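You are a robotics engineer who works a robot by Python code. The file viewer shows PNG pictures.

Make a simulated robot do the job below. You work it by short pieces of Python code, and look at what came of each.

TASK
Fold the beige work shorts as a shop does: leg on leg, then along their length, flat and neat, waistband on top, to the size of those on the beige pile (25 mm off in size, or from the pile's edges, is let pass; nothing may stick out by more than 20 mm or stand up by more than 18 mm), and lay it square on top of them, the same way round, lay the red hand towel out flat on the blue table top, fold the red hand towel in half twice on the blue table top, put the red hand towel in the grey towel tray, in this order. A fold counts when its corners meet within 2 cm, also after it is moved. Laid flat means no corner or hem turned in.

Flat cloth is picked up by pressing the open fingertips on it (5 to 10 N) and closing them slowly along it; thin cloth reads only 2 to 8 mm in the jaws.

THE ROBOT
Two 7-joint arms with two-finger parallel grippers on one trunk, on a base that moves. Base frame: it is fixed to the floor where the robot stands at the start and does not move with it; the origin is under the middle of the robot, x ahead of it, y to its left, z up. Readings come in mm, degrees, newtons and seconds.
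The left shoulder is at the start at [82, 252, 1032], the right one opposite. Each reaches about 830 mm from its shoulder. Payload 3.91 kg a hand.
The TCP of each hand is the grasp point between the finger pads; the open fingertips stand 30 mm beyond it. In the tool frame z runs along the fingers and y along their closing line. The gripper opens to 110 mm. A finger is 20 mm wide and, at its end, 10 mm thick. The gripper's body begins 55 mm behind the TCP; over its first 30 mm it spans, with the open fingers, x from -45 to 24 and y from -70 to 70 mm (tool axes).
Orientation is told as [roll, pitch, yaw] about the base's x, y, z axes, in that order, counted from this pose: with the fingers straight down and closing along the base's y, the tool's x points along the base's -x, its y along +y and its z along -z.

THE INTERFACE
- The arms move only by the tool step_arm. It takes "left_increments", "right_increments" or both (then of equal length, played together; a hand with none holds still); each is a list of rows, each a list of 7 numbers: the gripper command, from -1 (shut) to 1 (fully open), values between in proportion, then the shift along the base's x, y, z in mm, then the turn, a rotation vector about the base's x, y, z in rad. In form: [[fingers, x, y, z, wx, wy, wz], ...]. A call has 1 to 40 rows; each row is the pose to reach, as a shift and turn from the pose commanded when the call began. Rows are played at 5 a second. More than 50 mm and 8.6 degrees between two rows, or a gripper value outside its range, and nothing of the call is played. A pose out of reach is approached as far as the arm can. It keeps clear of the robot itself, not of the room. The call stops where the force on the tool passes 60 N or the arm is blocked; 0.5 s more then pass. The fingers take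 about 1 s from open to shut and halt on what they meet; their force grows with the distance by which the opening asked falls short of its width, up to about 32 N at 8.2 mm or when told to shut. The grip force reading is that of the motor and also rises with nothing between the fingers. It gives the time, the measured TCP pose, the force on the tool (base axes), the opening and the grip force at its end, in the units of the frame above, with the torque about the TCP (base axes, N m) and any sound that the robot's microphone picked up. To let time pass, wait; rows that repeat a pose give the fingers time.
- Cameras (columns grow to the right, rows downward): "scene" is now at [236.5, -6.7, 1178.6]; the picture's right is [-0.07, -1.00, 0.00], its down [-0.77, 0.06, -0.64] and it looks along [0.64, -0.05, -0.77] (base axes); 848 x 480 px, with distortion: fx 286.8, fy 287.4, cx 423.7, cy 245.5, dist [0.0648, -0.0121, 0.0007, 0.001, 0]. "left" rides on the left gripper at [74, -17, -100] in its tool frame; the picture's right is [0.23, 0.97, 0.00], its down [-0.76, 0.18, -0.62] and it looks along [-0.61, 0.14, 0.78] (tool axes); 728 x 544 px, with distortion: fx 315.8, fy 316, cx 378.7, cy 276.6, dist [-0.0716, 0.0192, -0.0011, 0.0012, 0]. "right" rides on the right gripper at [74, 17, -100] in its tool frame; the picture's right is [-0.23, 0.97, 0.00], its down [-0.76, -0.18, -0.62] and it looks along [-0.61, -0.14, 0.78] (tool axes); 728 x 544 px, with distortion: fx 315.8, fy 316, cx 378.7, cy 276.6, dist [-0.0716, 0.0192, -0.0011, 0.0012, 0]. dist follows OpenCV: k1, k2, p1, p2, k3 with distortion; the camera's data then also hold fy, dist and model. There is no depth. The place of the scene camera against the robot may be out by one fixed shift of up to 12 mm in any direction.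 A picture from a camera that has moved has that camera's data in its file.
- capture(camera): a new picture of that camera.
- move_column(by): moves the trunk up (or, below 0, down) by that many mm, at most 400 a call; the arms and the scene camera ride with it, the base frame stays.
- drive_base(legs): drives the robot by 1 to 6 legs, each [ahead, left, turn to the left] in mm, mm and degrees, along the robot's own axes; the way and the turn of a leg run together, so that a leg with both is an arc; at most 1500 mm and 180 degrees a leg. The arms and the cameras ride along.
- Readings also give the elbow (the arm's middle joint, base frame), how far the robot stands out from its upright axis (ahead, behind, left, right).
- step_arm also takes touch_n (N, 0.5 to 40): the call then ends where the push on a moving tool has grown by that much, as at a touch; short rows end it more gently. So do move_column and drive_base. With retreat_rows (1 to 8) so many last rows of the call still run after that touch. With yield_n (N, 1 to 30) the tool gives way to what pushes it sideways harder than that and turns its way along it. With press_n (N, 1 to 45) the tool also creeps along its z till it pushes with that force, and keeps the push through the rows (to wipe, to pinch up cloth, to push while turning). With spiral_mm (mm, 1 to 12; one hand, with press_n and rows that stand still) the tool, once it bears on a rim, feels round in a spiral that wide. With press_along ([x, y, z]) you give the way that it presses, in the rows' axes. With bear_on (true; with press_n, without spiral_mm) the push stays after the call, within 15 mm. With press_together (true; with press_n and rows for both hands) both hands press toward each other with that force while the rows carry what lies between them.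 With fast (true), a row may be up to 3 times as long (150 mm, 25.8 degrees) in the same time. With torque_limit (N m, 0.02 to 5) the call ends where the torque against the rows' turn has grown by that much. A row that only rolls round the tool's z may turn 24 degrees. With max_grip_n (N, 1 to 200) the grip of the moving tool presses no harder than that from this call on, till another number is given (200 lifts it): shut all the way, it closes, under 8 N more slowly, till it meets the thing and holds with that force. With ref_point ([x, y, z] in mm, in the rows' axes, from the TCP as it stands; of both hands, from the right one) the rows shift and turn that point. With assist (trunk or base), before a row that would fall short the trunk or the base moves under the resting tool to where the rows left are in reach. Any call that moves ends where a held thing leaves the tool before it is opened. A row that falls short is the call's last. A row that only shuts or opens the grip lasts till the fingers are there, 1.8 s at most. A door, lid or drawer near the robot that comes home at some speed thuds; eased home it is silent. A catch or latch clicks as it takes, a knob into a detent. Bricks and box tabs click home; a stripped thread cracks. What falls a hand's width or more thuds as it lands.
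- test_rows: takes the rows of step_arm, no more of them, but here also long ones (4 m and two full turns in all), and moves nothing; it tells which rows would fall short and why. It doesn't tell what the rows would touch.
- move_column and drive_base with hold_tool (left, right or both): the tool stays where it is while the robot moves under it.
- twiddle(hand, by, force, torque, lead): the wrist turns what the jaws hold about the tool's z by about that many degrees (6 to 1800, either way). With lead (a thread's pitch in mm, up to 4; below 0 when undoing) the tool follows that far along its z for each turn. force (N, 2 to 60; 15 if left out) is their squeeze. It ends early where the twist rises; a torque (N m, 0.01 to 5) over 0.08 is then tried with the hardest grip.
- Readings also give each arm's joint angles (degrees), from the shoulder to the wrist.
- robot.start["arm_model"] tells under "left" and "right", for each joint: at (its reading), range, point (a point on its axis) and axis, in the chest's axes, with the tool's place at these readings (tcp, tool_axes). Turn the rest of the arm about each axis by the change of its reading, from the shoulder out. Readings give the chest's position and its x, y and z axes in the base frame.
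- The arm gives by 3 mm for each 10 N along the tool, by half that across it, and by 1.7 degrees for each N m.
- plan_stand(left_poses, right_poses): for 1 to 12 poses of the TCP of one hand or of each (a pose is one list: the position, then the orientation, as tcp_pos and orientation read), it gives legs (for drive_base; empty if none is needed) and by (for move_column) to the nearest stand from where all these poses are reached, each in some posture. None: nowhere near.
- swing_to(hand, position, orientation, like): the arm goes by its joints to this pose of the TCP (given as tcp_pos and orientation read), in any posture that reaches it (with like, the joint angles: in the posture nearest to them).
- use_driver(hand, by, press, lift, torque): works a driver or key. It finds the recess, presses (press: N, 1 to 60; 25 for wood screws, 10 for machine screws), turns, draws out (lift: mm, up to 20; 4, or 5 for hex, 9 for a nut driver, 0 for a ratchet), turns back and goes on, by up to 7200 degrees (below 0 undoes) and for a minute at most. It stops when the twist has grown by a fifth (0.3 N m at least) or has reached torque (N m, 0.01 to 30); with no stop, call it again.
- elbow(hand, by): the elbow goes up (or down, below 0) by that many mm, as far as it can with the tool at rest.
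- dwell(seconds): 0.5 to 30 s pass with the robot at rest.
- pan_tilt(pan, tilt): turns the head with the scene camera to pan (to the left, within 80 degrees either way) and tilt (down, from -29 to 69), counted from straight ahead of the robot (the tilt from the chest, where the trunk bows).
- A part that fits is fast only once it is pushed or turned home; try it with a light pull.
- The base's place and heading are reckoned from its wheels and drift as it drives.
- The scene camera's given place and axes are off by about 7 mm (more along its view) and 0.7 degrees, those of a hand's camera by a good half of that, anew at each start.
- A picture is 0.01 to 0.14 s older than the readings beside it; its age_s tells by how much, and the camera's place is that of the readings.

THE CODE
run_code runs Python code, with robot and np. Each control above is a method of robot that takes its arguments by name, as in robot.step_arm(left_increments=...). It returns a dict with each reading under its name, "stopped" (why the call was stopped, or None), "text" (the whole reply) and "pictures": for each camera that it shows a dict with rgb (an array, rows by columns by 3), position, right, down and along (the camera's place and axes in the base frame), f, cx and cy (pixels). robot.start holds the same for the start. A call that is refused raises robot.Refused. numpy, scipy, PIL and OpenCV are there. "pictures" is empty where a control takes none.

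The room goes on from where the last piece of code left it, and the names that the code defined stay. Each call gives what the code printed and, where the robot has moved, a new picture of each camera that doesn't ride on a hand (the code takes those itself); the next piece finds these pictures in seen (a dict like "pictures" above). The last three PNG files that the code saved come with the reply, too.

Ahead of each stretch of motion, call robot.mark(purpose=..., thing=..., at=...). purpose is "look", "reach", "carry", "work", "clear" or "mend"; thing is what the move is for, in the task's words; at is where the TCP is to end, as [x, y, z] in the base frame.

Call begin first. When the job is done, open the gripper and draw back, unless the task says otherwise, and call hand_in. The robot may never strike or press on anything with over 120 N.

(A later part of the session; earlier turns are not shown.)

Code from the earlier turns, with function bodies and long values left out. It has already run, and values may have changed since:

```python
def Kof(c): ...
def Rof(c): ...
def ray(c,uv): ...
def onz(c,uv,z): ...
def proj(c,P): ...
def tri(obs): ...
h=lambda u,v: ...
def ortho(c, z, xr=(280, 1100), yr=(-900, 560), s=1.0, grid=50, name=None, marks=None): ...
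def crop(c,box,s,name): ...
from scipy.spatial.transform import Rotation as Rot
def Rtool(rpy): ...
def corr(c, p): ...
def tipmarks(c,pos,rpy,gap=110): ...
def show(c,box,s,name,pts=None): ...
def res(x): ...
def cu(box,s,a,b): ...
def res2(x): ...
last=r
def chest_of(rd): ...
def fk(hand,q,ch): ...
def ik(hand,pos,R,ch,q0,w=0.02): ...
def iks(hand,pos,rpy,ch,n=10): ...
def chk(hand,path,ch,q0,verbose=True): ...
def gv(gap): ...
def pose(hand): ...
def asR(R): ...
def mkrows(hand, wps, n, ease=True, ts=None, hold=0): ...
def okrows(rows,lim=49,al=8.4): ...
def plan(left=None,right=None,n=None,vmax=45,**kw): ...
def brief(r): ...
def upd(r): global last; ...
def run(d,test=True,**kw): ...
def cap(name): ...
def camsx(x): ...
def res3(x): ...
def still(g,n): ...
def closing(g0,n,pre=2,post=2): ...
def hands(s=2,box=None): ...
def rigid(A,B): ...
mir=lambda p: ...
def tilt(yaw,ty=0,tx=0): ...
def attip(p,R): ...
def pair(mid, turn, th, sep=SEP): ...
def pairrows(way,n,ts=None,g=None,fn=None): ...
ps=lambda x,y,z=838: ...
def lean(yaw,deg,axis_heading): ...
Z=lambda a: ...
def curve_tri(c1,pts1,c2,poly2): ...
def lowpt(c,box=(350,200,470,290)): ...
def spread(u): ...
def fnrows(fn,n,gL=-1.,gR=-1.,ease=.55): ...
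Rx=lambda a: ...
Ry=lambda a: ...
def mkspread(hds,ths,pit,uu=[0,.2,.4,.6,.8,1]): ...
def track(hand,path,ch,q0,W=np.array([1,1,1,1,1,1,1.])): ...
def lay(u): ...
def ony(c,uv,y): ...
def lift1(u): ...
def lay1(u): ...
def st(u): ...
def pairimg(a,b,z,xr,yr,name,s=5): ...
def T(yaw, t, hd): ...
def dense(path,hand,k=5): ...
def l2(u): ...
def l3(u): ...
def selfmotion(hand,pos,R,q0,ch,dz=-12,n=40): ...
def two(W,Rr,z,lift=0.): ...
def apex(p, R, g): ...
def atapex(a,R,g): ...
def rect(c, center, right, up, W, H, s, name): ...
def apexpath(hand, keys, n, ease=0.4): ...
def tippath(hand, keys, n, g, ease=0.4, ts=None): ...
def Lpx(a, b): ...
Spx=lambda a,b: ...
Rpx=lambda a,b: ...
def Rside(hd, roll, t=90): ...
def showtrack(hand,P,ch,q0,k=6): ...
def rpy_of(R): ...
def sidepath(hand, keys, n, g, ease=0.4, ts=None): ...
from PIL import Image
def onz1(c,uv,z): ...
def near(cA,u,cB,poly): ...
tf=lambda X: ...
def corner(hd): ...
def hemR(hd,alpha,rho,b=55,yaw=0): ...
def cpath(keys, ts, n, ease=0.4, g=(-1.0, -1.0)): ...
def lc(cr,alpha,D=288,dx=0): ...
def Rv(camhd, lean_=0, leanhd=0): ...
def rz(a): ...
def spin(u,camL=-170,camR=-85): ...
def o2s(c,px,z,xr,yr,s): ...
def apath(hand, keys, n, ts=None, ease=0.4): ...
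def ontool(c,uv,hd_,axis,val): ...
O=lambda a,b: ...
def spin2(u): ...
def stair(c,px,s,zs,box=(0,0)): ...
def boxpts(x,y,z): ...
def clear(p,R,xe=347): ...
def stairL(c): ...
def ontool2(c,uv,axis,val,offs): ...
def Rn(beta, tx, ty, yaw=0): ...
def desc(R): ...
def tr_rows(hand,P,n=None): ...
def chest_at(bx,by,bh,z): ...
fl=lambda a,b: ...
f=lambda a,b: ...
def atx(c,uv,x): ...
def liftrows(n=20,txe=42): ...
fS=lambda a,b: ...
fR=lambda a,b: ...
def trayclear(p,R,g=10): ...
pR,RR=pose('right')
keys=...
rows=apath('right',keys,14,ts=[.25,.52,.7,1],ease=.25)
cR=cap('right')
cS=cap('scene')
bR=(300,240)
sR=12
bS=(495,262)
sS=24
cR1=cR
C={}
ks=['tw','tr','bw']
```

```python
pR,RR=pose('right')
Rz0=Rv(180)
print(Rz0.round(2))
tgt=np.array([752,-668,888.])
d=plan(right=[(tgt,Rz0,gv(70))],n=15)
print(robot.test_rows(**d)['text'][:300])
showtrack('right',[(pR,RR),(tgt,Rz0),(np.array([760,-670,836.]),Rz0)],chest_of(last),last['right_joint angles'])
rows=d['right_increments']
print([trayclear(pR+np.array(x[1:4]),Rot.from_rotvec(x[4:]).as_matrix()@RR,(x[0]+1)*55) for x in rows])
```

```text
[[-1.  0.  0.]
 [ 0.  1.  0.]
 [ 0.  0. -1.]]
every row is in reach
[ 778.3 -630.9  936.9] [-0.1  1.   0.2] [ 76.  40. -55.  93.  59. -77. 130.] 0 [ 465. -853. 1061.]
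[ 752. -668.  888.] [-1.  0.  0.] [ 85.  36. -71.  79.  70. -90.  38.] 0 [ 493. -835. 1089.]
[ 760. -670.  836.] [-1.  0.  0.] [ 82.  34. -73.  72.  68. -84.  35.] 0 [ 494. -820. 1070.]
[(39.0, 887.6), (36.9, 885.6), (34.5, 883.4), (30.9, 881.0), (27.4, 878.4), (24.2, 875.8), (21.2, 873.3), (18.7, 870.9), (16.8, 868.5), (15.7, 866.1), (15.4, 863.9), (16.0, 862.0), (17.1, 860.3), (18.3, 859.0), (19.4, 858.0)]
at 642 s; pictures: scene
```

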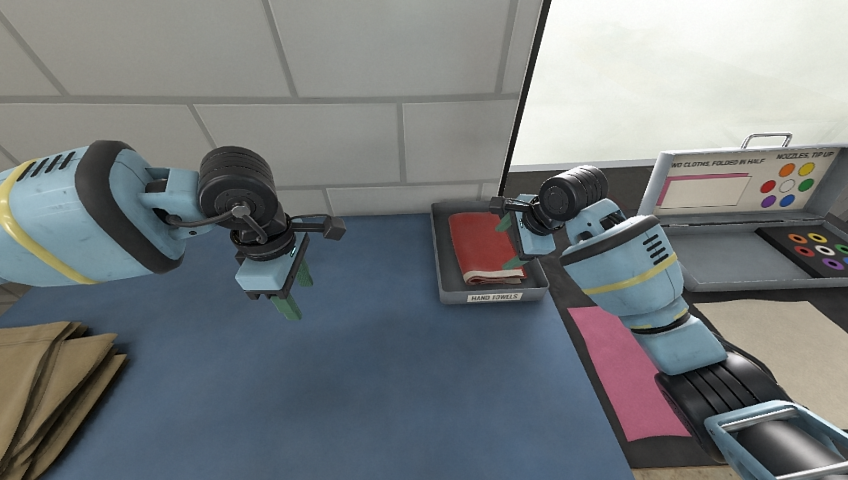

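```python
Rz1=Rv(180,20,0)
tgt=np.array([752,-672,893.])
d=plan(right=[(tgt,Rz1,gv(70))],n=15)
rows=d['right_increments']
print([trayclear(pR+np.array(x[1:4]),Rot.from_rotvec(x[4:]).as_matrix()@RR,(x[0]+1)*55) for x in rows][-6:])
robot.mark(purpose='mend',thing='red hand towel',at=list(map(float,tgt)))
r=run(d)
cR=cap('right');print(cR['position'])
show(cR,(0,0,728,544),1.6,'c1.png')
uv=proj(cR,np.array([[770,-670,812.]]))[0];print(uv)
bR=(int(uv[0])-70,int(uv[1])-40);sR=9
show(cR,(bR[0],bR[1],bR[0]+130,bR[1]+80),sR,'c2.png')
```

```text
[(22.3, 865.9), (23.9, 864.4), (25.7, 863.3), (27.7, 862.5), (29.4, 861.8), (30.8, 861.4)]
t 645.1 stopped None
  left [649.8, -232.9, 988.3] [-0.1, 0.0, 84.9] F [-0.5, 1.0, 0.8] gap 53.1 gf 0.1 q [106, 42, -88, 111, -93, 90, -26]
  right [751.6, -671.5, 893.5] [0.3, -20.0, -0.2] F [1.0, 0.1, 0.5] gap 70.7 gf 0.0 q [65, 39, -48, 97, 45, -87, 39]
  > right joints allow a turn about the tool's z of: [190.0, -230.0]
[ 649.  -656.   958.3]
[379.2 170.6]
at 645 s; pictures: scene, c1.png, c2.png
```

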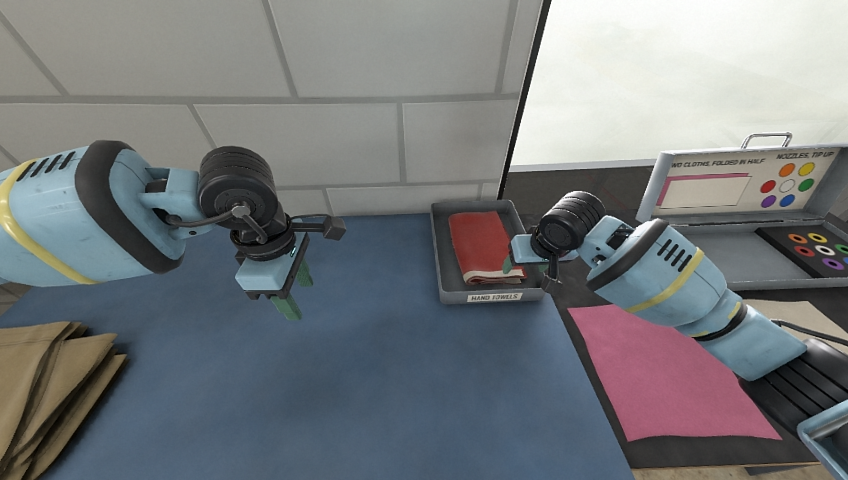

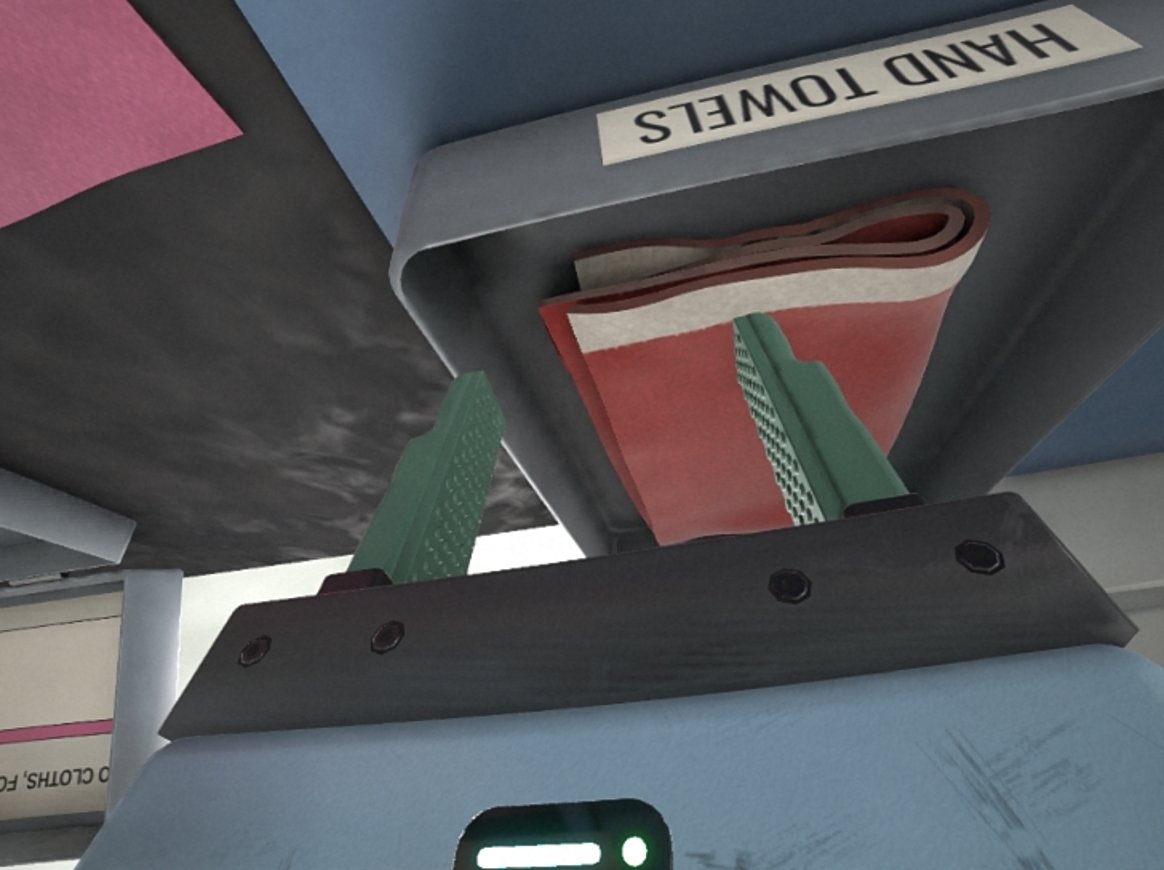

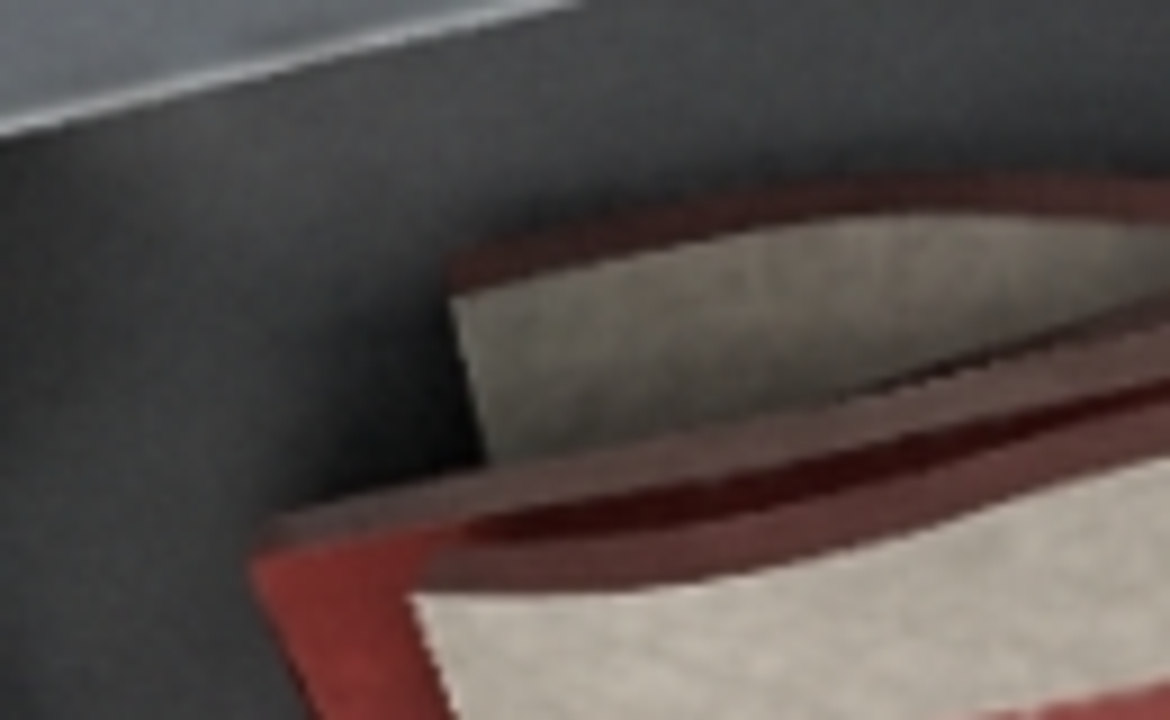

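```python
cR2=cR
C={}
for nm,a,b in [('tw',(512,615),(412,597)),('tr',(538,715),(250,566)),('bw',(308,503),(452,300))]:
    C[nm],e=tri([(cR1,cu((300,240),12,*a)),(cR2,cu(bR,sR,*b))]);print(nm,C[nm],e)
poly1=[cu((300,240),12,*q) for q in [(308,503),(255,380),(210,180),(190,0)]]+[(315,225),(312,210)]
for q in [(700,240),(900,213),(1100,222)]: print('bw hem',near(cR2,cu(bR,sR,*q),cR1,poly1))
im=Image.fromarray(cR2['rgb']).crop((320,105,630,225)).resize((1240,480),Image.BICUBIC).rotate(180)
im=Image.fromarray((255*(np.asarray(im)/255.)**.6).astype(np.uint8));im.save('c1.png')
ortho(cR2,812,(730,830),(-730,-520),5.5,10,'c3.png');
```

```text
tw [ 771.1 -685.8  826.7] [0.0, 0.0]
tr [ 771.1 -696.4  820.6] [0.1, 0.1]
bw [ 761.8 -680.   811.8] [0.1, 0.1]
bw hem (array([ 761.9, -664.2,  811.6]), 0.1)
bw hem (array([ 764. , -651.8,  810.7]), 0.0)
bw hem (array([ 766.7, -640. ,  812.5]), 0.1)
at 645 s; pictures: c1.png, c3.png
```

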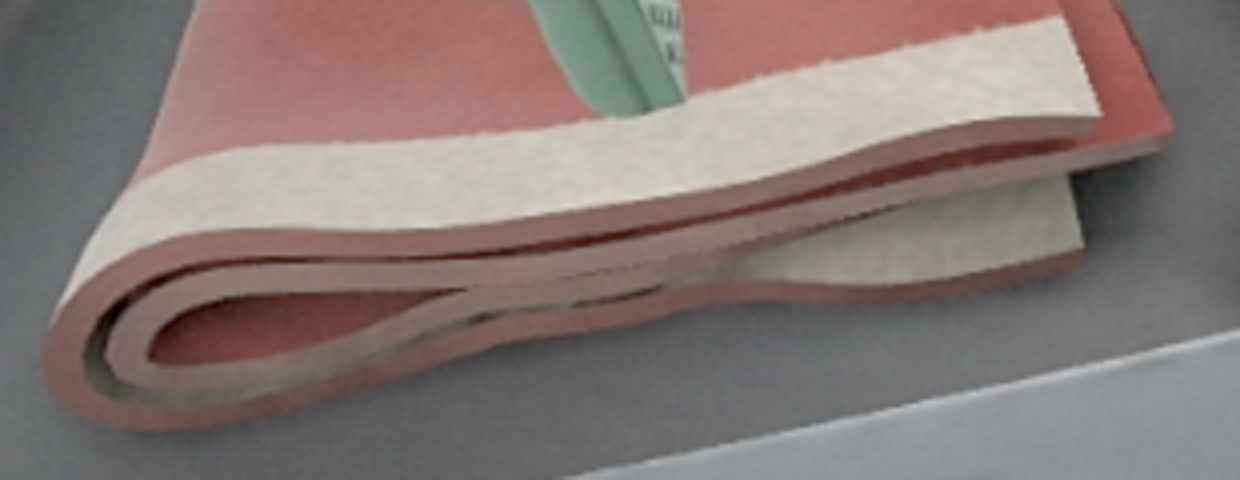

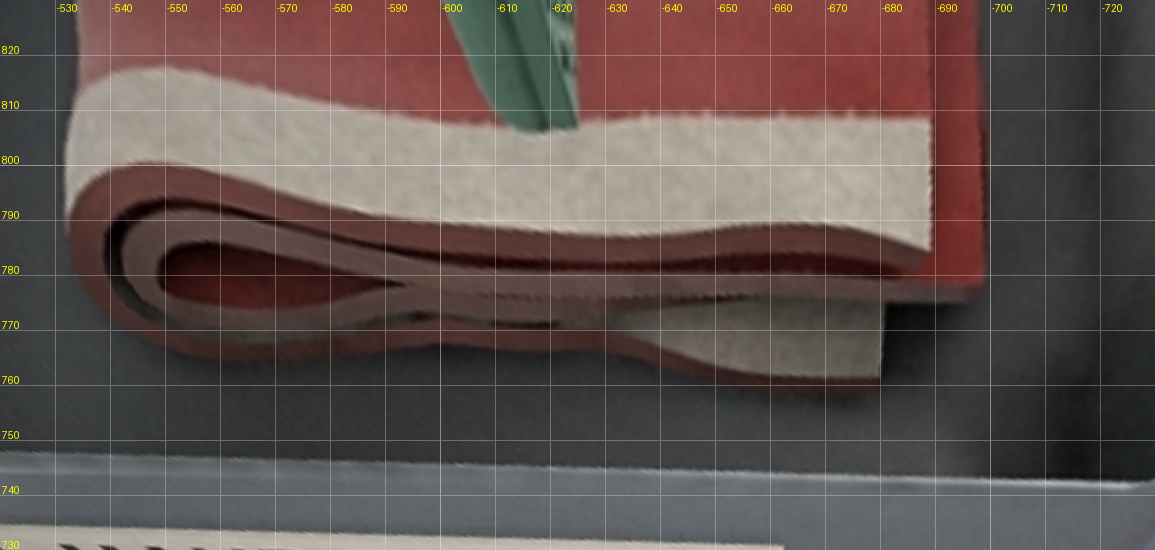

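```python
robot.mark(purpose='mend',thing='red hand towel',at=[747,-667,838])
d=plan(right=[(np.array([748,-668,868.]),Rv(180,5,0),gv(30)),(np.array([747,-667,846.]),Rz0,gv(14))],n=7)
r=run(d)
rows=[[gv(14),0,0,-z,0,0,0] for z in np.arange(2,17,2.)]
r=run({'right_increments':rows},touch_n=1.5)
cR=cap('right');print(cR['position'])
def front(c,name,s=5.5,z=812):
    o=ortho(c,z,(735,835),(-730,-560),s,10,name)
    im=Image.open(name);Image.fromarray((255*(np.asarray(im)/255.)**.65).astype(np.uint8)).save(name)
show(cR,(200,120,620,380),2.8,'c1.png');front(cR,'c3.png',6.5)
```

```text
t 647.0 stopped None
  left [649.8, -233.0, 988.4] [-0.2, 0.0, 84.9] F [-0.4, 1.1, 0.8] gap 53.1 gf 0.0 q [106, 42, -88, 111, -93, 90, -26]
  right [747.0, -667.1, 845.8] [-0.1, -0.2, 0.0] F [0.9, 0.0, 0.0] gap 13.5 gf 0.1 q [69, 30, -50, 77, 53, -96, 32]
  > right joints allow a turn about the tool's z of: [190.0, -210.0]
t 648.5 stopped stopped in row 5 (right hand): the force on the tool changed by as much as was asked; the commanded pose now lies on the row's line, as far along as the tool got
  left [649.7, -232.8, 988.2] [-0.1, 0.0, 84.9] F [-0.2, 0.8, 0.5] gap 53.1 gf 0.2 q [106, 42, -88, 111, -93, 90, -26]
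  right [747.3, -666.8, 839.4] [-0.1, -0.2, 0.0] F [0.7, 0.1, 0.0] gap 13.5 gf 0.1 q [69, 30, -50, 76, 52, -95, 31]
  > right joints allow a turn about the tool's z of: [190.0, -210.0]
  > stopped in row 5 (right hand): the force on the tool changed by as much as was asked; the commanded pose now lies on the row's line, as far along as the tool got
[ 672.9 -651.   935.2]
at 649 s; pictures: scene, c1.png, c3.png
```

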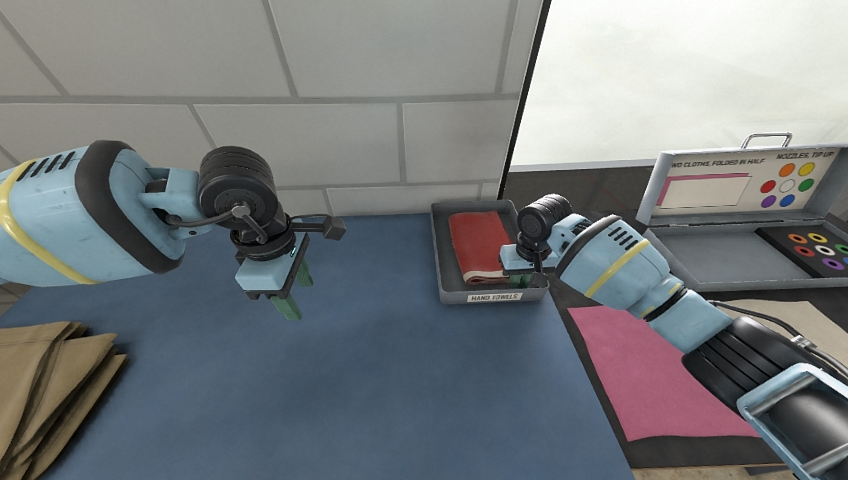

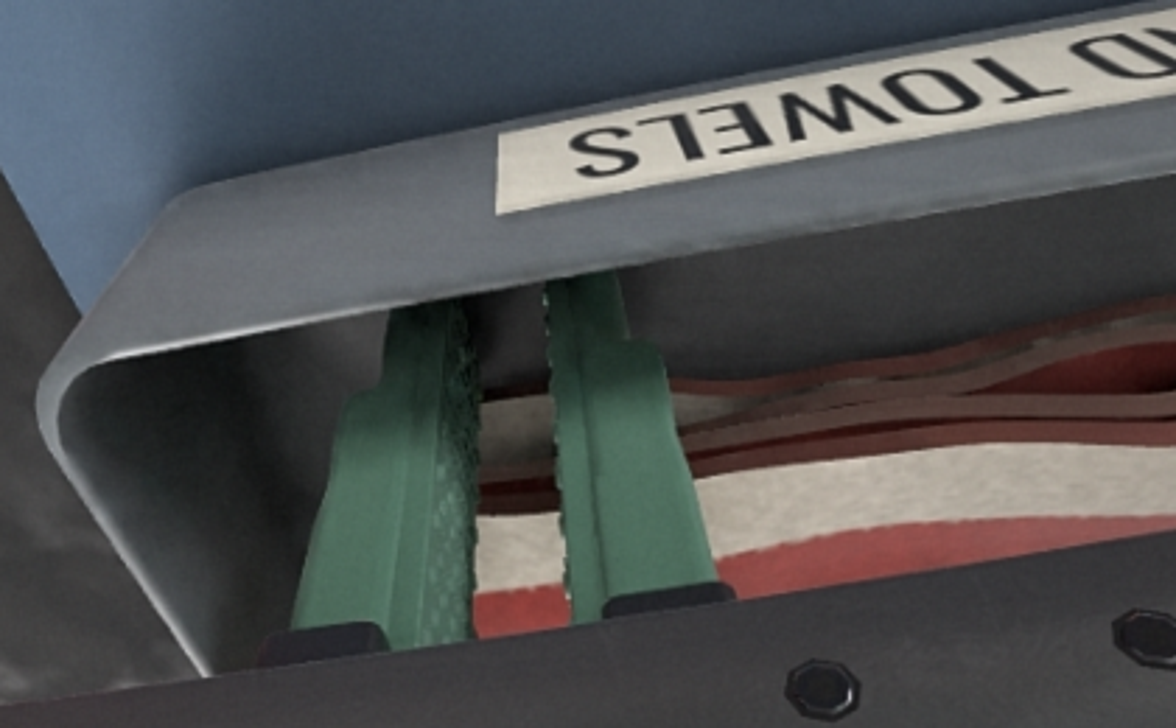

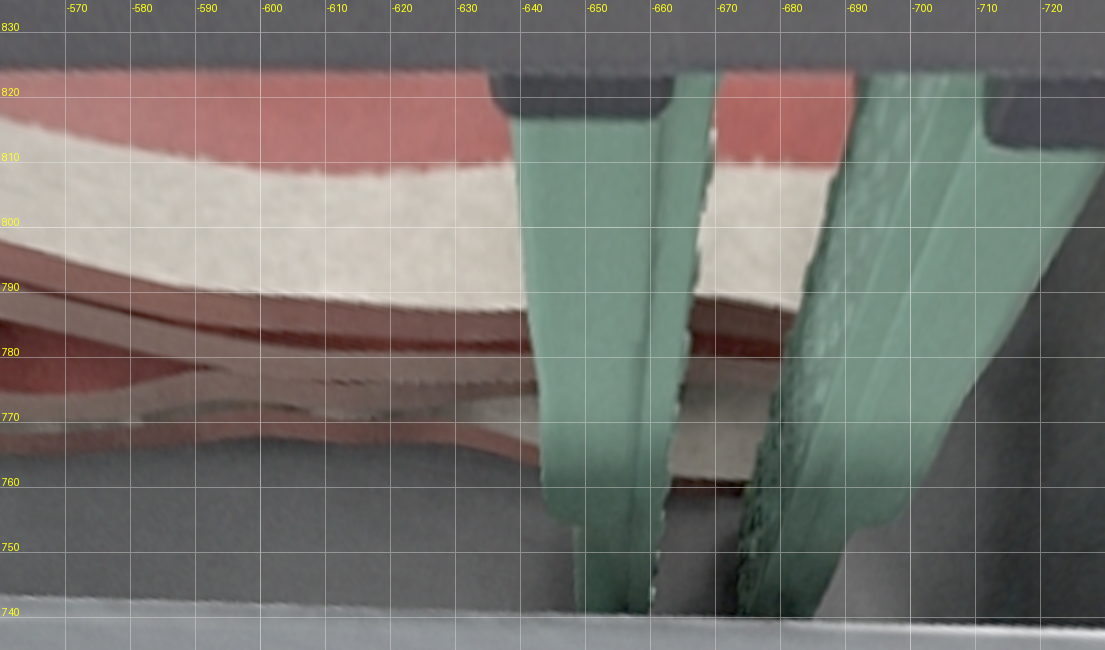

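```python
robot.mark(purpose='mend',thing='red hand towel',at=[765,-672,839])
rows=[[gv(14),18*u,-5*max(0,(u-.25)/.75),-.6,0,0,0] for u in (.12,.3,.5,.7,.88,1.)]
r=run({'right_increments':rows},touch_n=3)
cR=cap('right')
show(cR,(200,120,620,380),2.8,'c1.png');front(cR,'c3.png',6.5)
cS=cap('scene');show(cS,(420,180,580,320),7,'c2.png')
```

```text
t 650.3 stopped stopped in row 5 (right hand): the force on the tool changed by as much as was asked; the commanded pose now lies on the row's line, as far along as the tool got
  left [649.7, -232.9, 988.2] [-0.1, 0.0, 84.9] F [-0.3, 0.8, 0.5] gap 53.1 gf 0.1 q [106, 42, -88, 111, -93, 90, -26]
  right [755.6, -669.1, 839.4] [-0.1, -0.3, 0.0] F [1.3, 0.2, 0.4] gap 13.5 gf 0.2 q [70, 29, -50, 74, 52, -95, 30]
  > right joints allow a turn about the tool's z of: [190.0, -210.0]
  > stopped in row 5 (right hand): the force on the tool changed by as much as was asked; the commanded pose now lies on the row's line, as far along as the tool got
at 650 s; pictures: scene, c1.png, c3.png, c2.png
```

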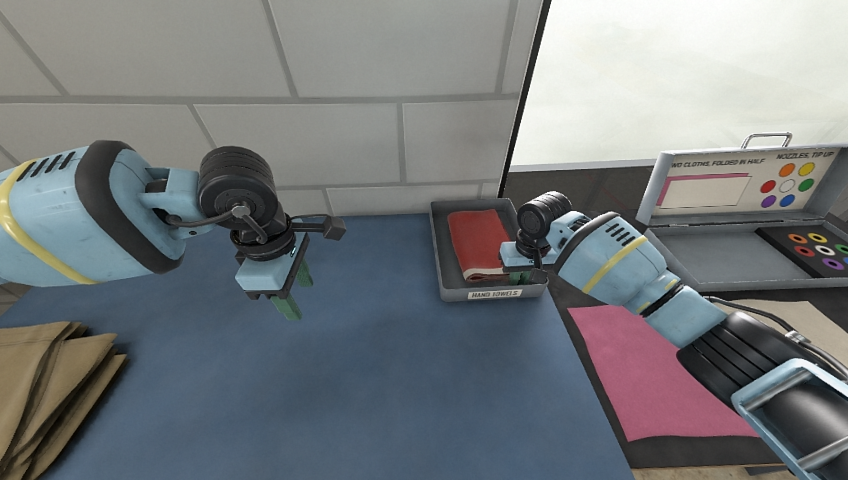

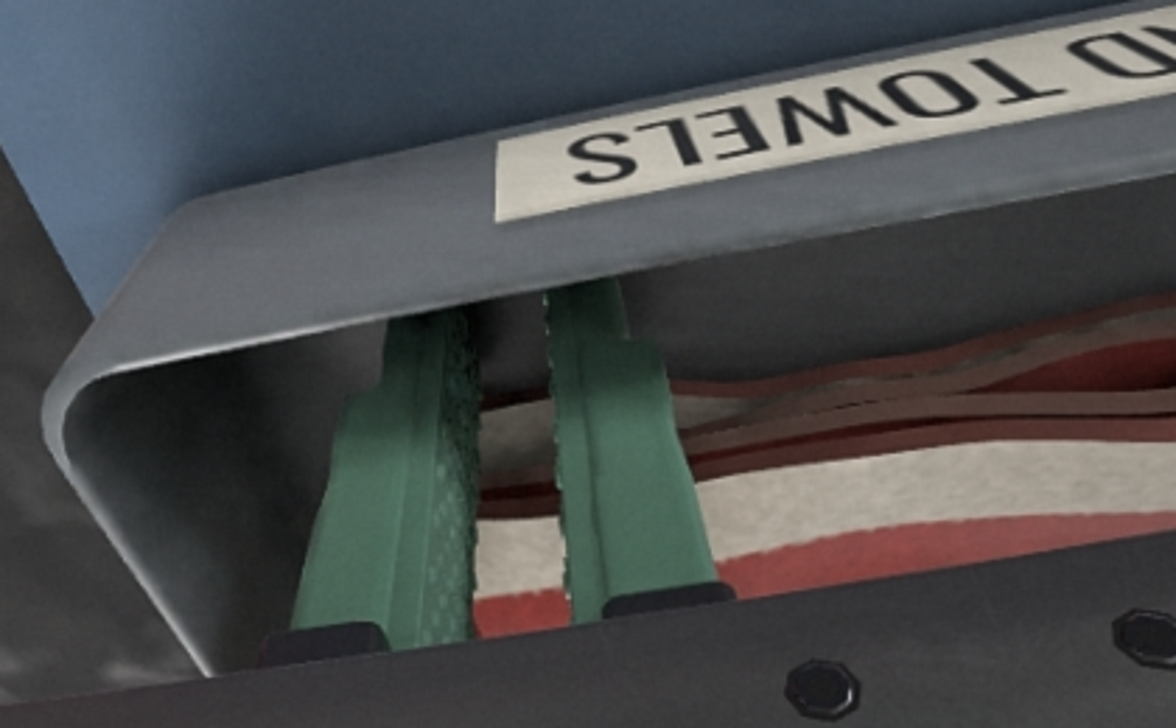

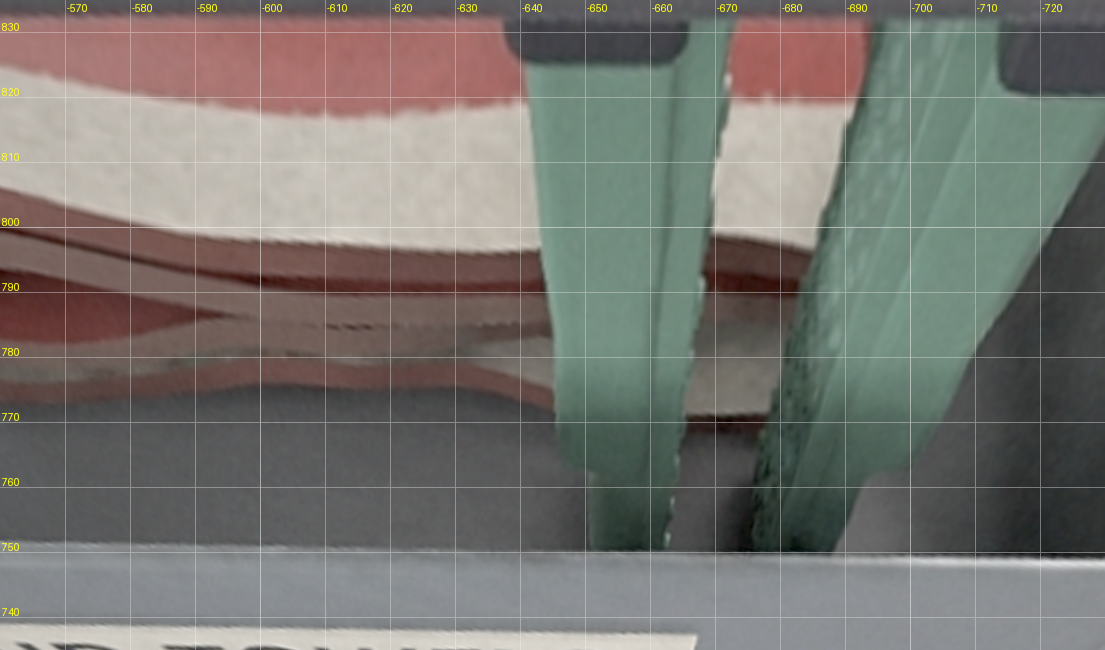

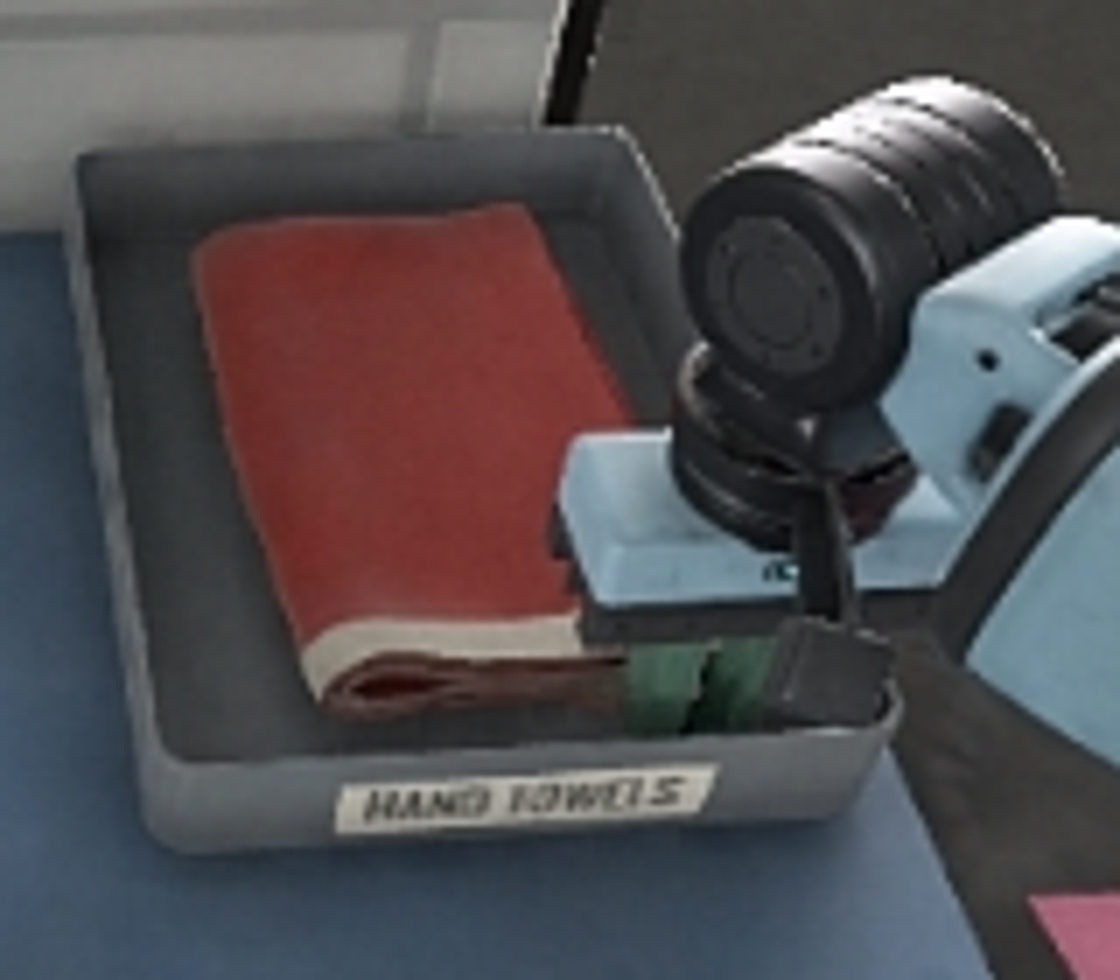

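```python
robot.mark(purpose='mend',thing='red hand towel',at=[773,-673,841])
rows=[[gv(14),0,0,1.4,0,0,0]]+[[gv(14),18*u,-5*max(0,(u-.25)/.75),1.4,0,0,0] for u in (.12,.3,.5,.7,.88,1.)]
r=run({'right_increments':rows},touch_n=2)
cR=cap('right')
show(cR,(200,120,620,380),2.8,'c1.png');front(cR,'c3.png',6.5)
cS=cap('scene');show(cS,(420,180,580,320),7,'c2.png')
```

```text
t 652.0 stopped None
  left [649.9, -232.9, 988.3] [-0.1, 0.0, 84.9] F [-0.5, 0.6, 0.5] gap 53.1 gf 0.1 q [106, 42, -88, 111, -93, 90, -26]
  right [774.0, -673.7, 840.0] [0.0, -0.3, 0.0] F [0.4, 0.2, -0.1] gap 13.5 gf 0.1 q [72, 27, -50, 68, 52, -94, 27]
  > right joints allow a turn about the tool's z of: [190.0, -200.0]
at 652 s; pictures: scene, c1.png, c3.png, c2.png
```

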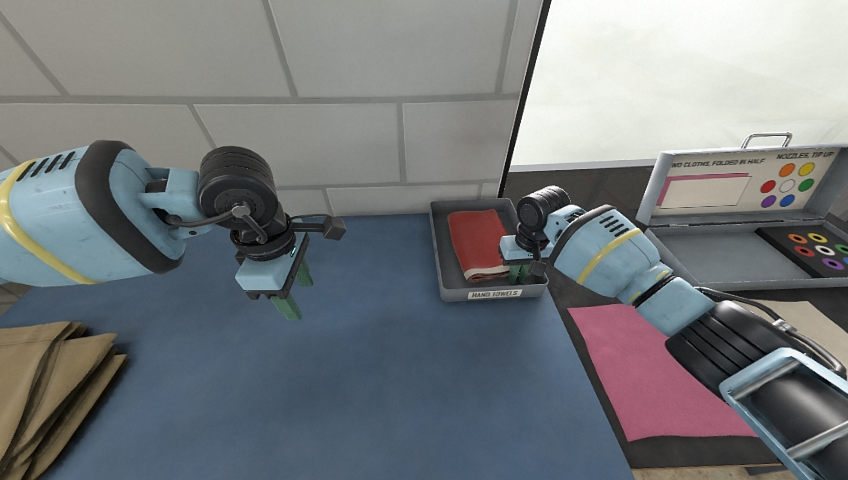

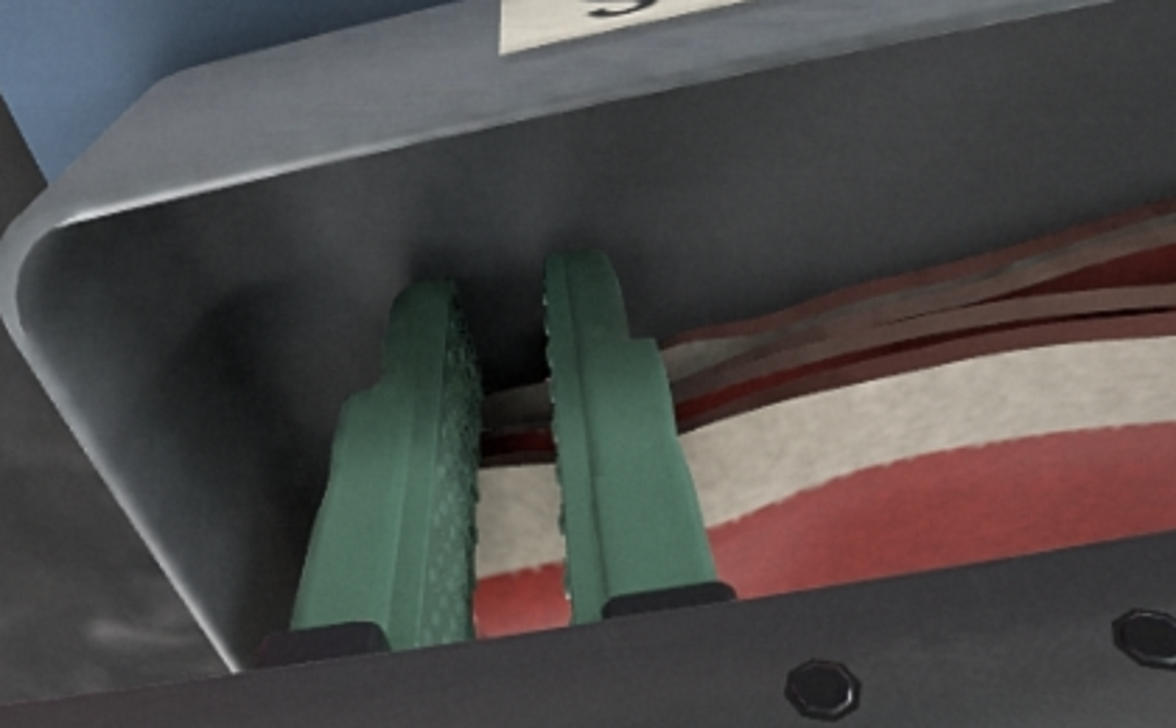

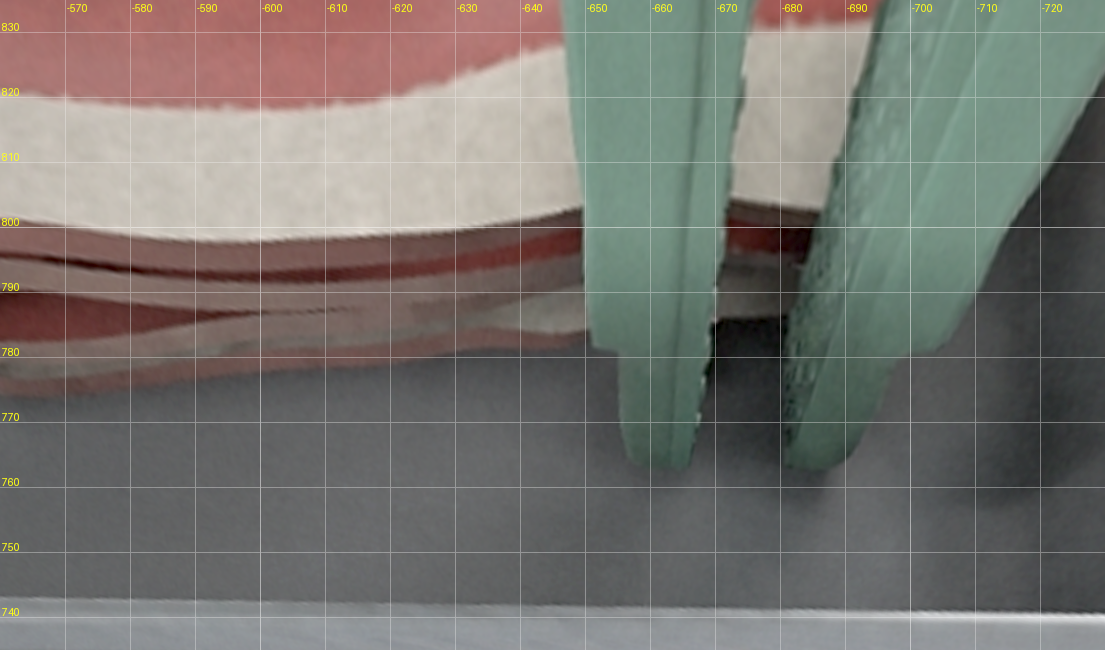

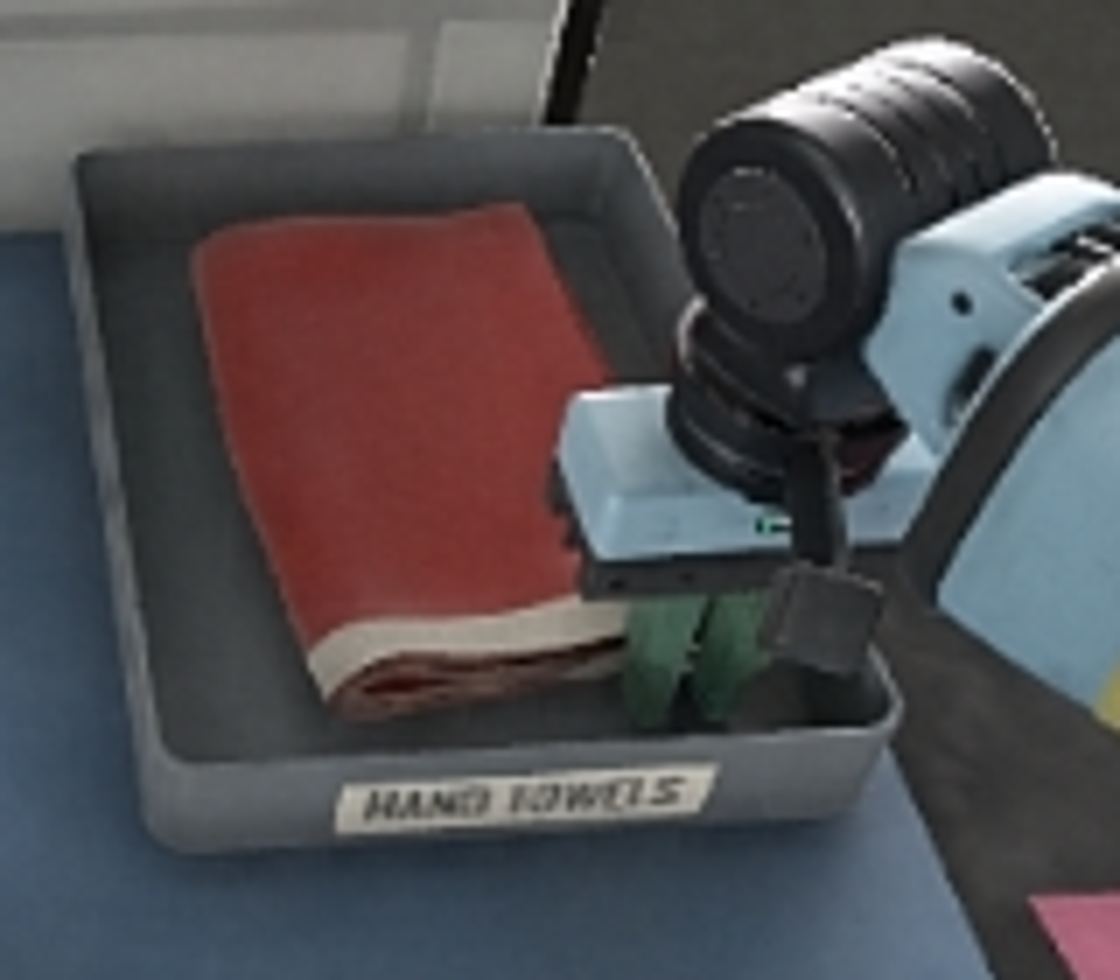

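```python
robot.mark(purpose='clear',thing='red hand towel',at=[760,-672,893])
d=plan(right=[(np.array([762,-673,846.]),Rz0,gv(14)),(np.array([758,-672,868.]),Rv(180,6,0),gv(40)),(np.array([760,-672,893.]),Rz1,gv(70))],n=9,ts=[.3,.62,1])
r=run(d)
cR3=cR=cap('right');cS=cap('scene')
im=Image.fromarray(cR['rgb']).crop((310,105,630,235)).resize((1280,520),Image.BICUBIC).rotate(180)
Image.fromarray((255*(np.asarray(im)/255.)**.6).astype(np.uint8)).save('c1.png')
front(cR,'c3.png',6.5);show(cS,(495,258,540,288),24,'c2.png')
```

```text
t 654.4 stopped None
  left [649.9, -232.8, 988.2] [-0.1, 0.0, 84.9] F [-0.4, 0.7, 0.8] gap 53.1 gf 0.0 q [106, 42, -88, 111, -93, 90, -26]
  right [760.2, -672.0, 893.6] [0.1, -19.7, -0.1] F [0.4, 0.1, 0.0] gap 69.5 gf 0.0 q [65, 37, -47, 94, 44, -88, 38]
  > right joints allow a turn about the tool's z of: [190.0, -230.0]
at 654 s; pictures: scene, c1.png, c3.png, c2.png
```

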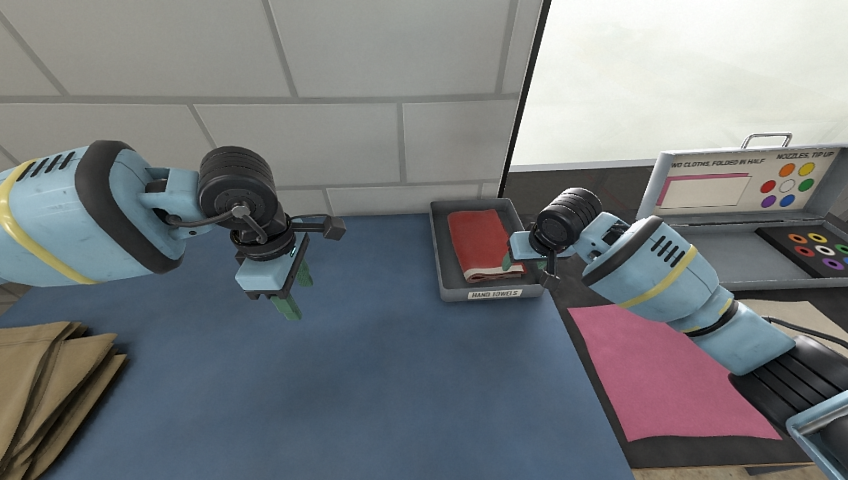

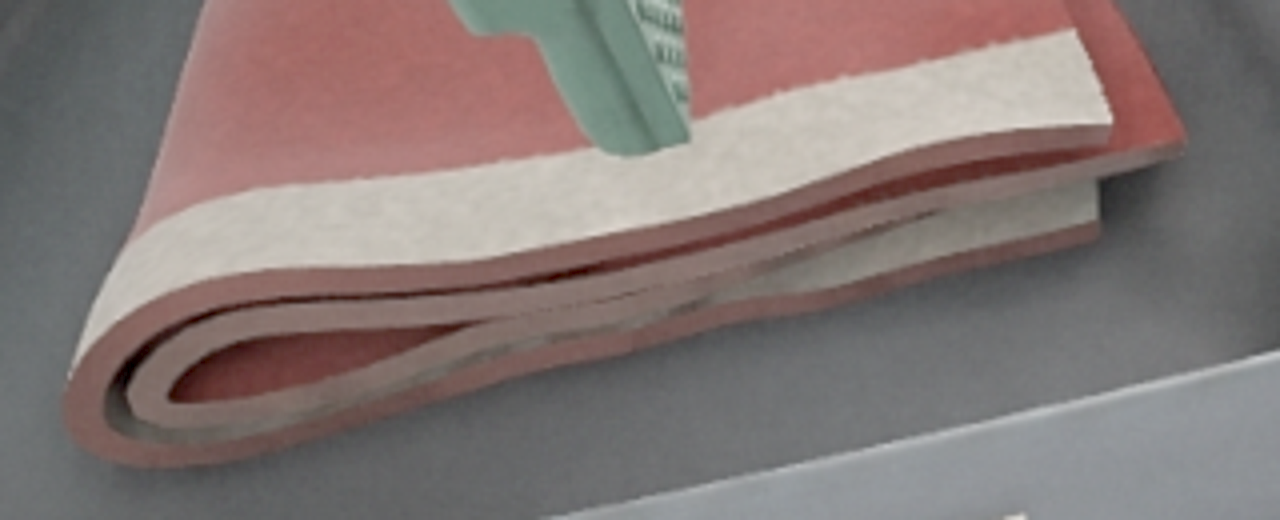

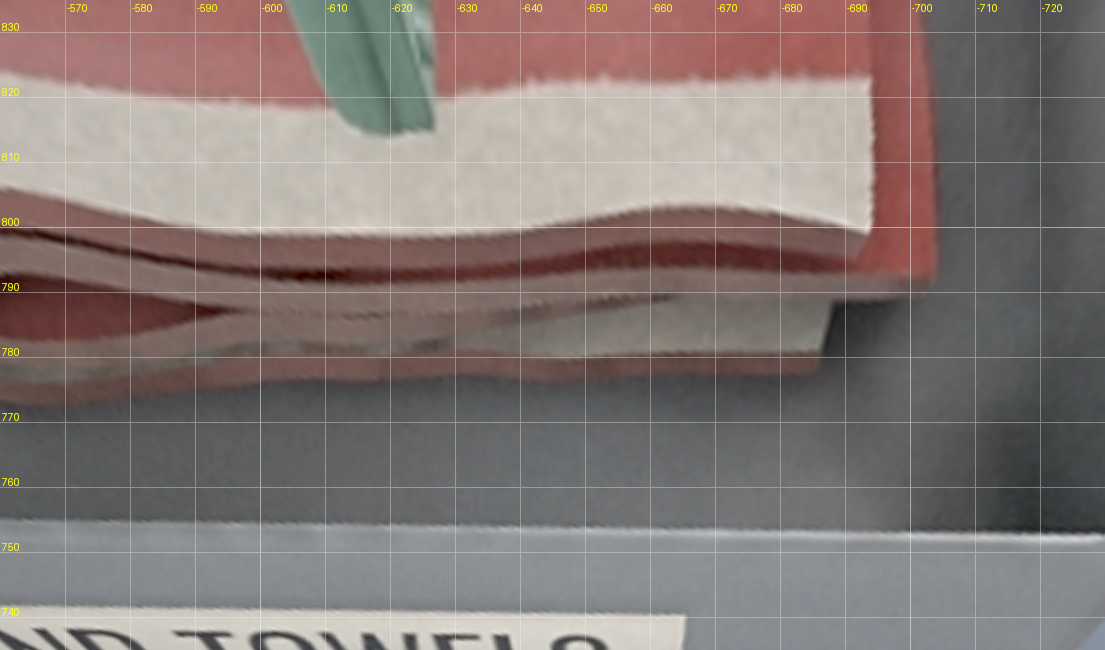

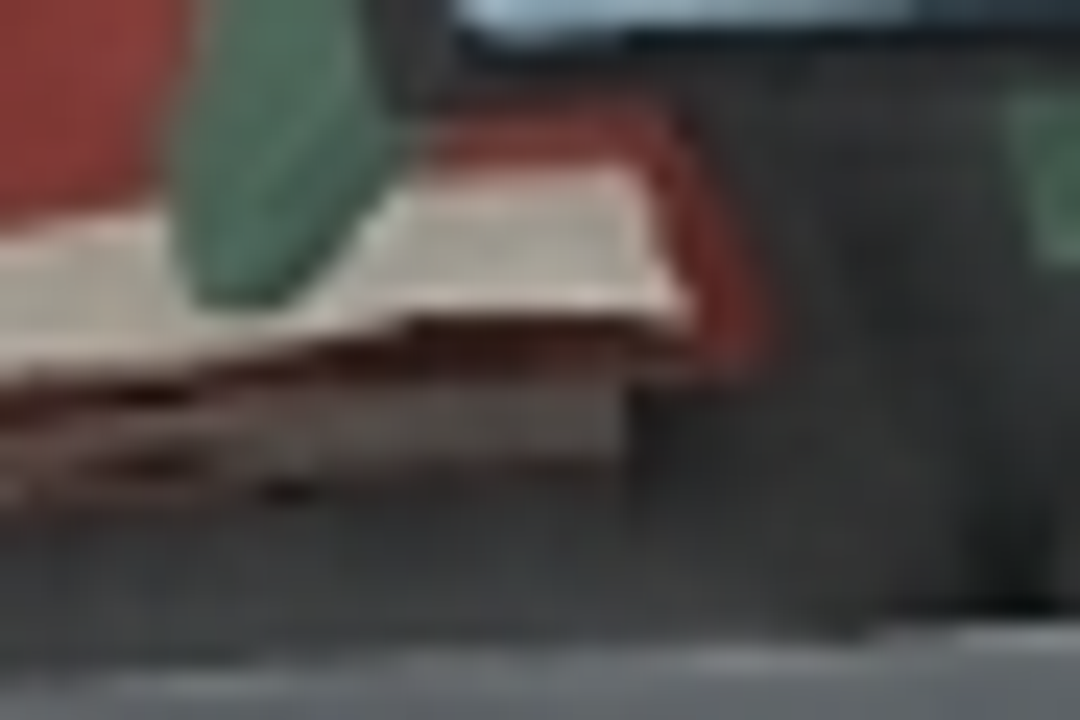

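```python
robot.mark(purpose='clear',thing='red hand towel',at=[730,-665,1020])
pL,RL=pose('left')
d=plan(right=[(np.array([730,-665,1020.]),Rv(180,12,0),1.)],left=[(pL,RL,1.)],n=6)
r=run(d)
cR4=cap('right');cS=cap('scene')
for c,nm in((cR3,'c1.png'),(cR4,'c2.png')):
    uv=proj(c,np.array([[785,-690,818.]]))[0];b=(int(uv[0])-30,int(uv[1])-25);print(b,c['position'])
    im=Image.fromarray(c['rgb']).crop((b[0],b[1],b[0]+60,b[1]+50)).resize((1080,900),Image.BICUBIC)
    Image.fromarray((255*(np.asarray(im)/255.)**.6).astype(np.uint8)).save(nm)
ortho(cR4,824,(680,1080),(-780,-430),2.5,20,'c3.png');
```

```text
t 656.0 stopped None
  left [649.8, -233.0, 988.4] [-0.2, 0.0, 84.9] F [-0.3, 0.4, 0.9] gap 110.0 gf 0.0 q [106, 42, -88, 111, -94, 90, -26]
  right [730.1, -665.2, 1019.8] [-0.2, -12.0, 0.1] F [0.9, 0.1, -0.1] gap 109.6 gf 0.1 q [82, 40, -50, 100, 62, -105, 44]
  > left joints allow a turn about the tool's z of: [140.0, -200.0]
  > right joints allow a turn about the tool's z of: [130.0, -220.0]
(320, 168) [ 658.2 -656.6  959. ]
(328, 126) [ 637.7 -649.5 1098.3]
at 656 s; pictures: scene, c1.png, c2.png, c3.png
```

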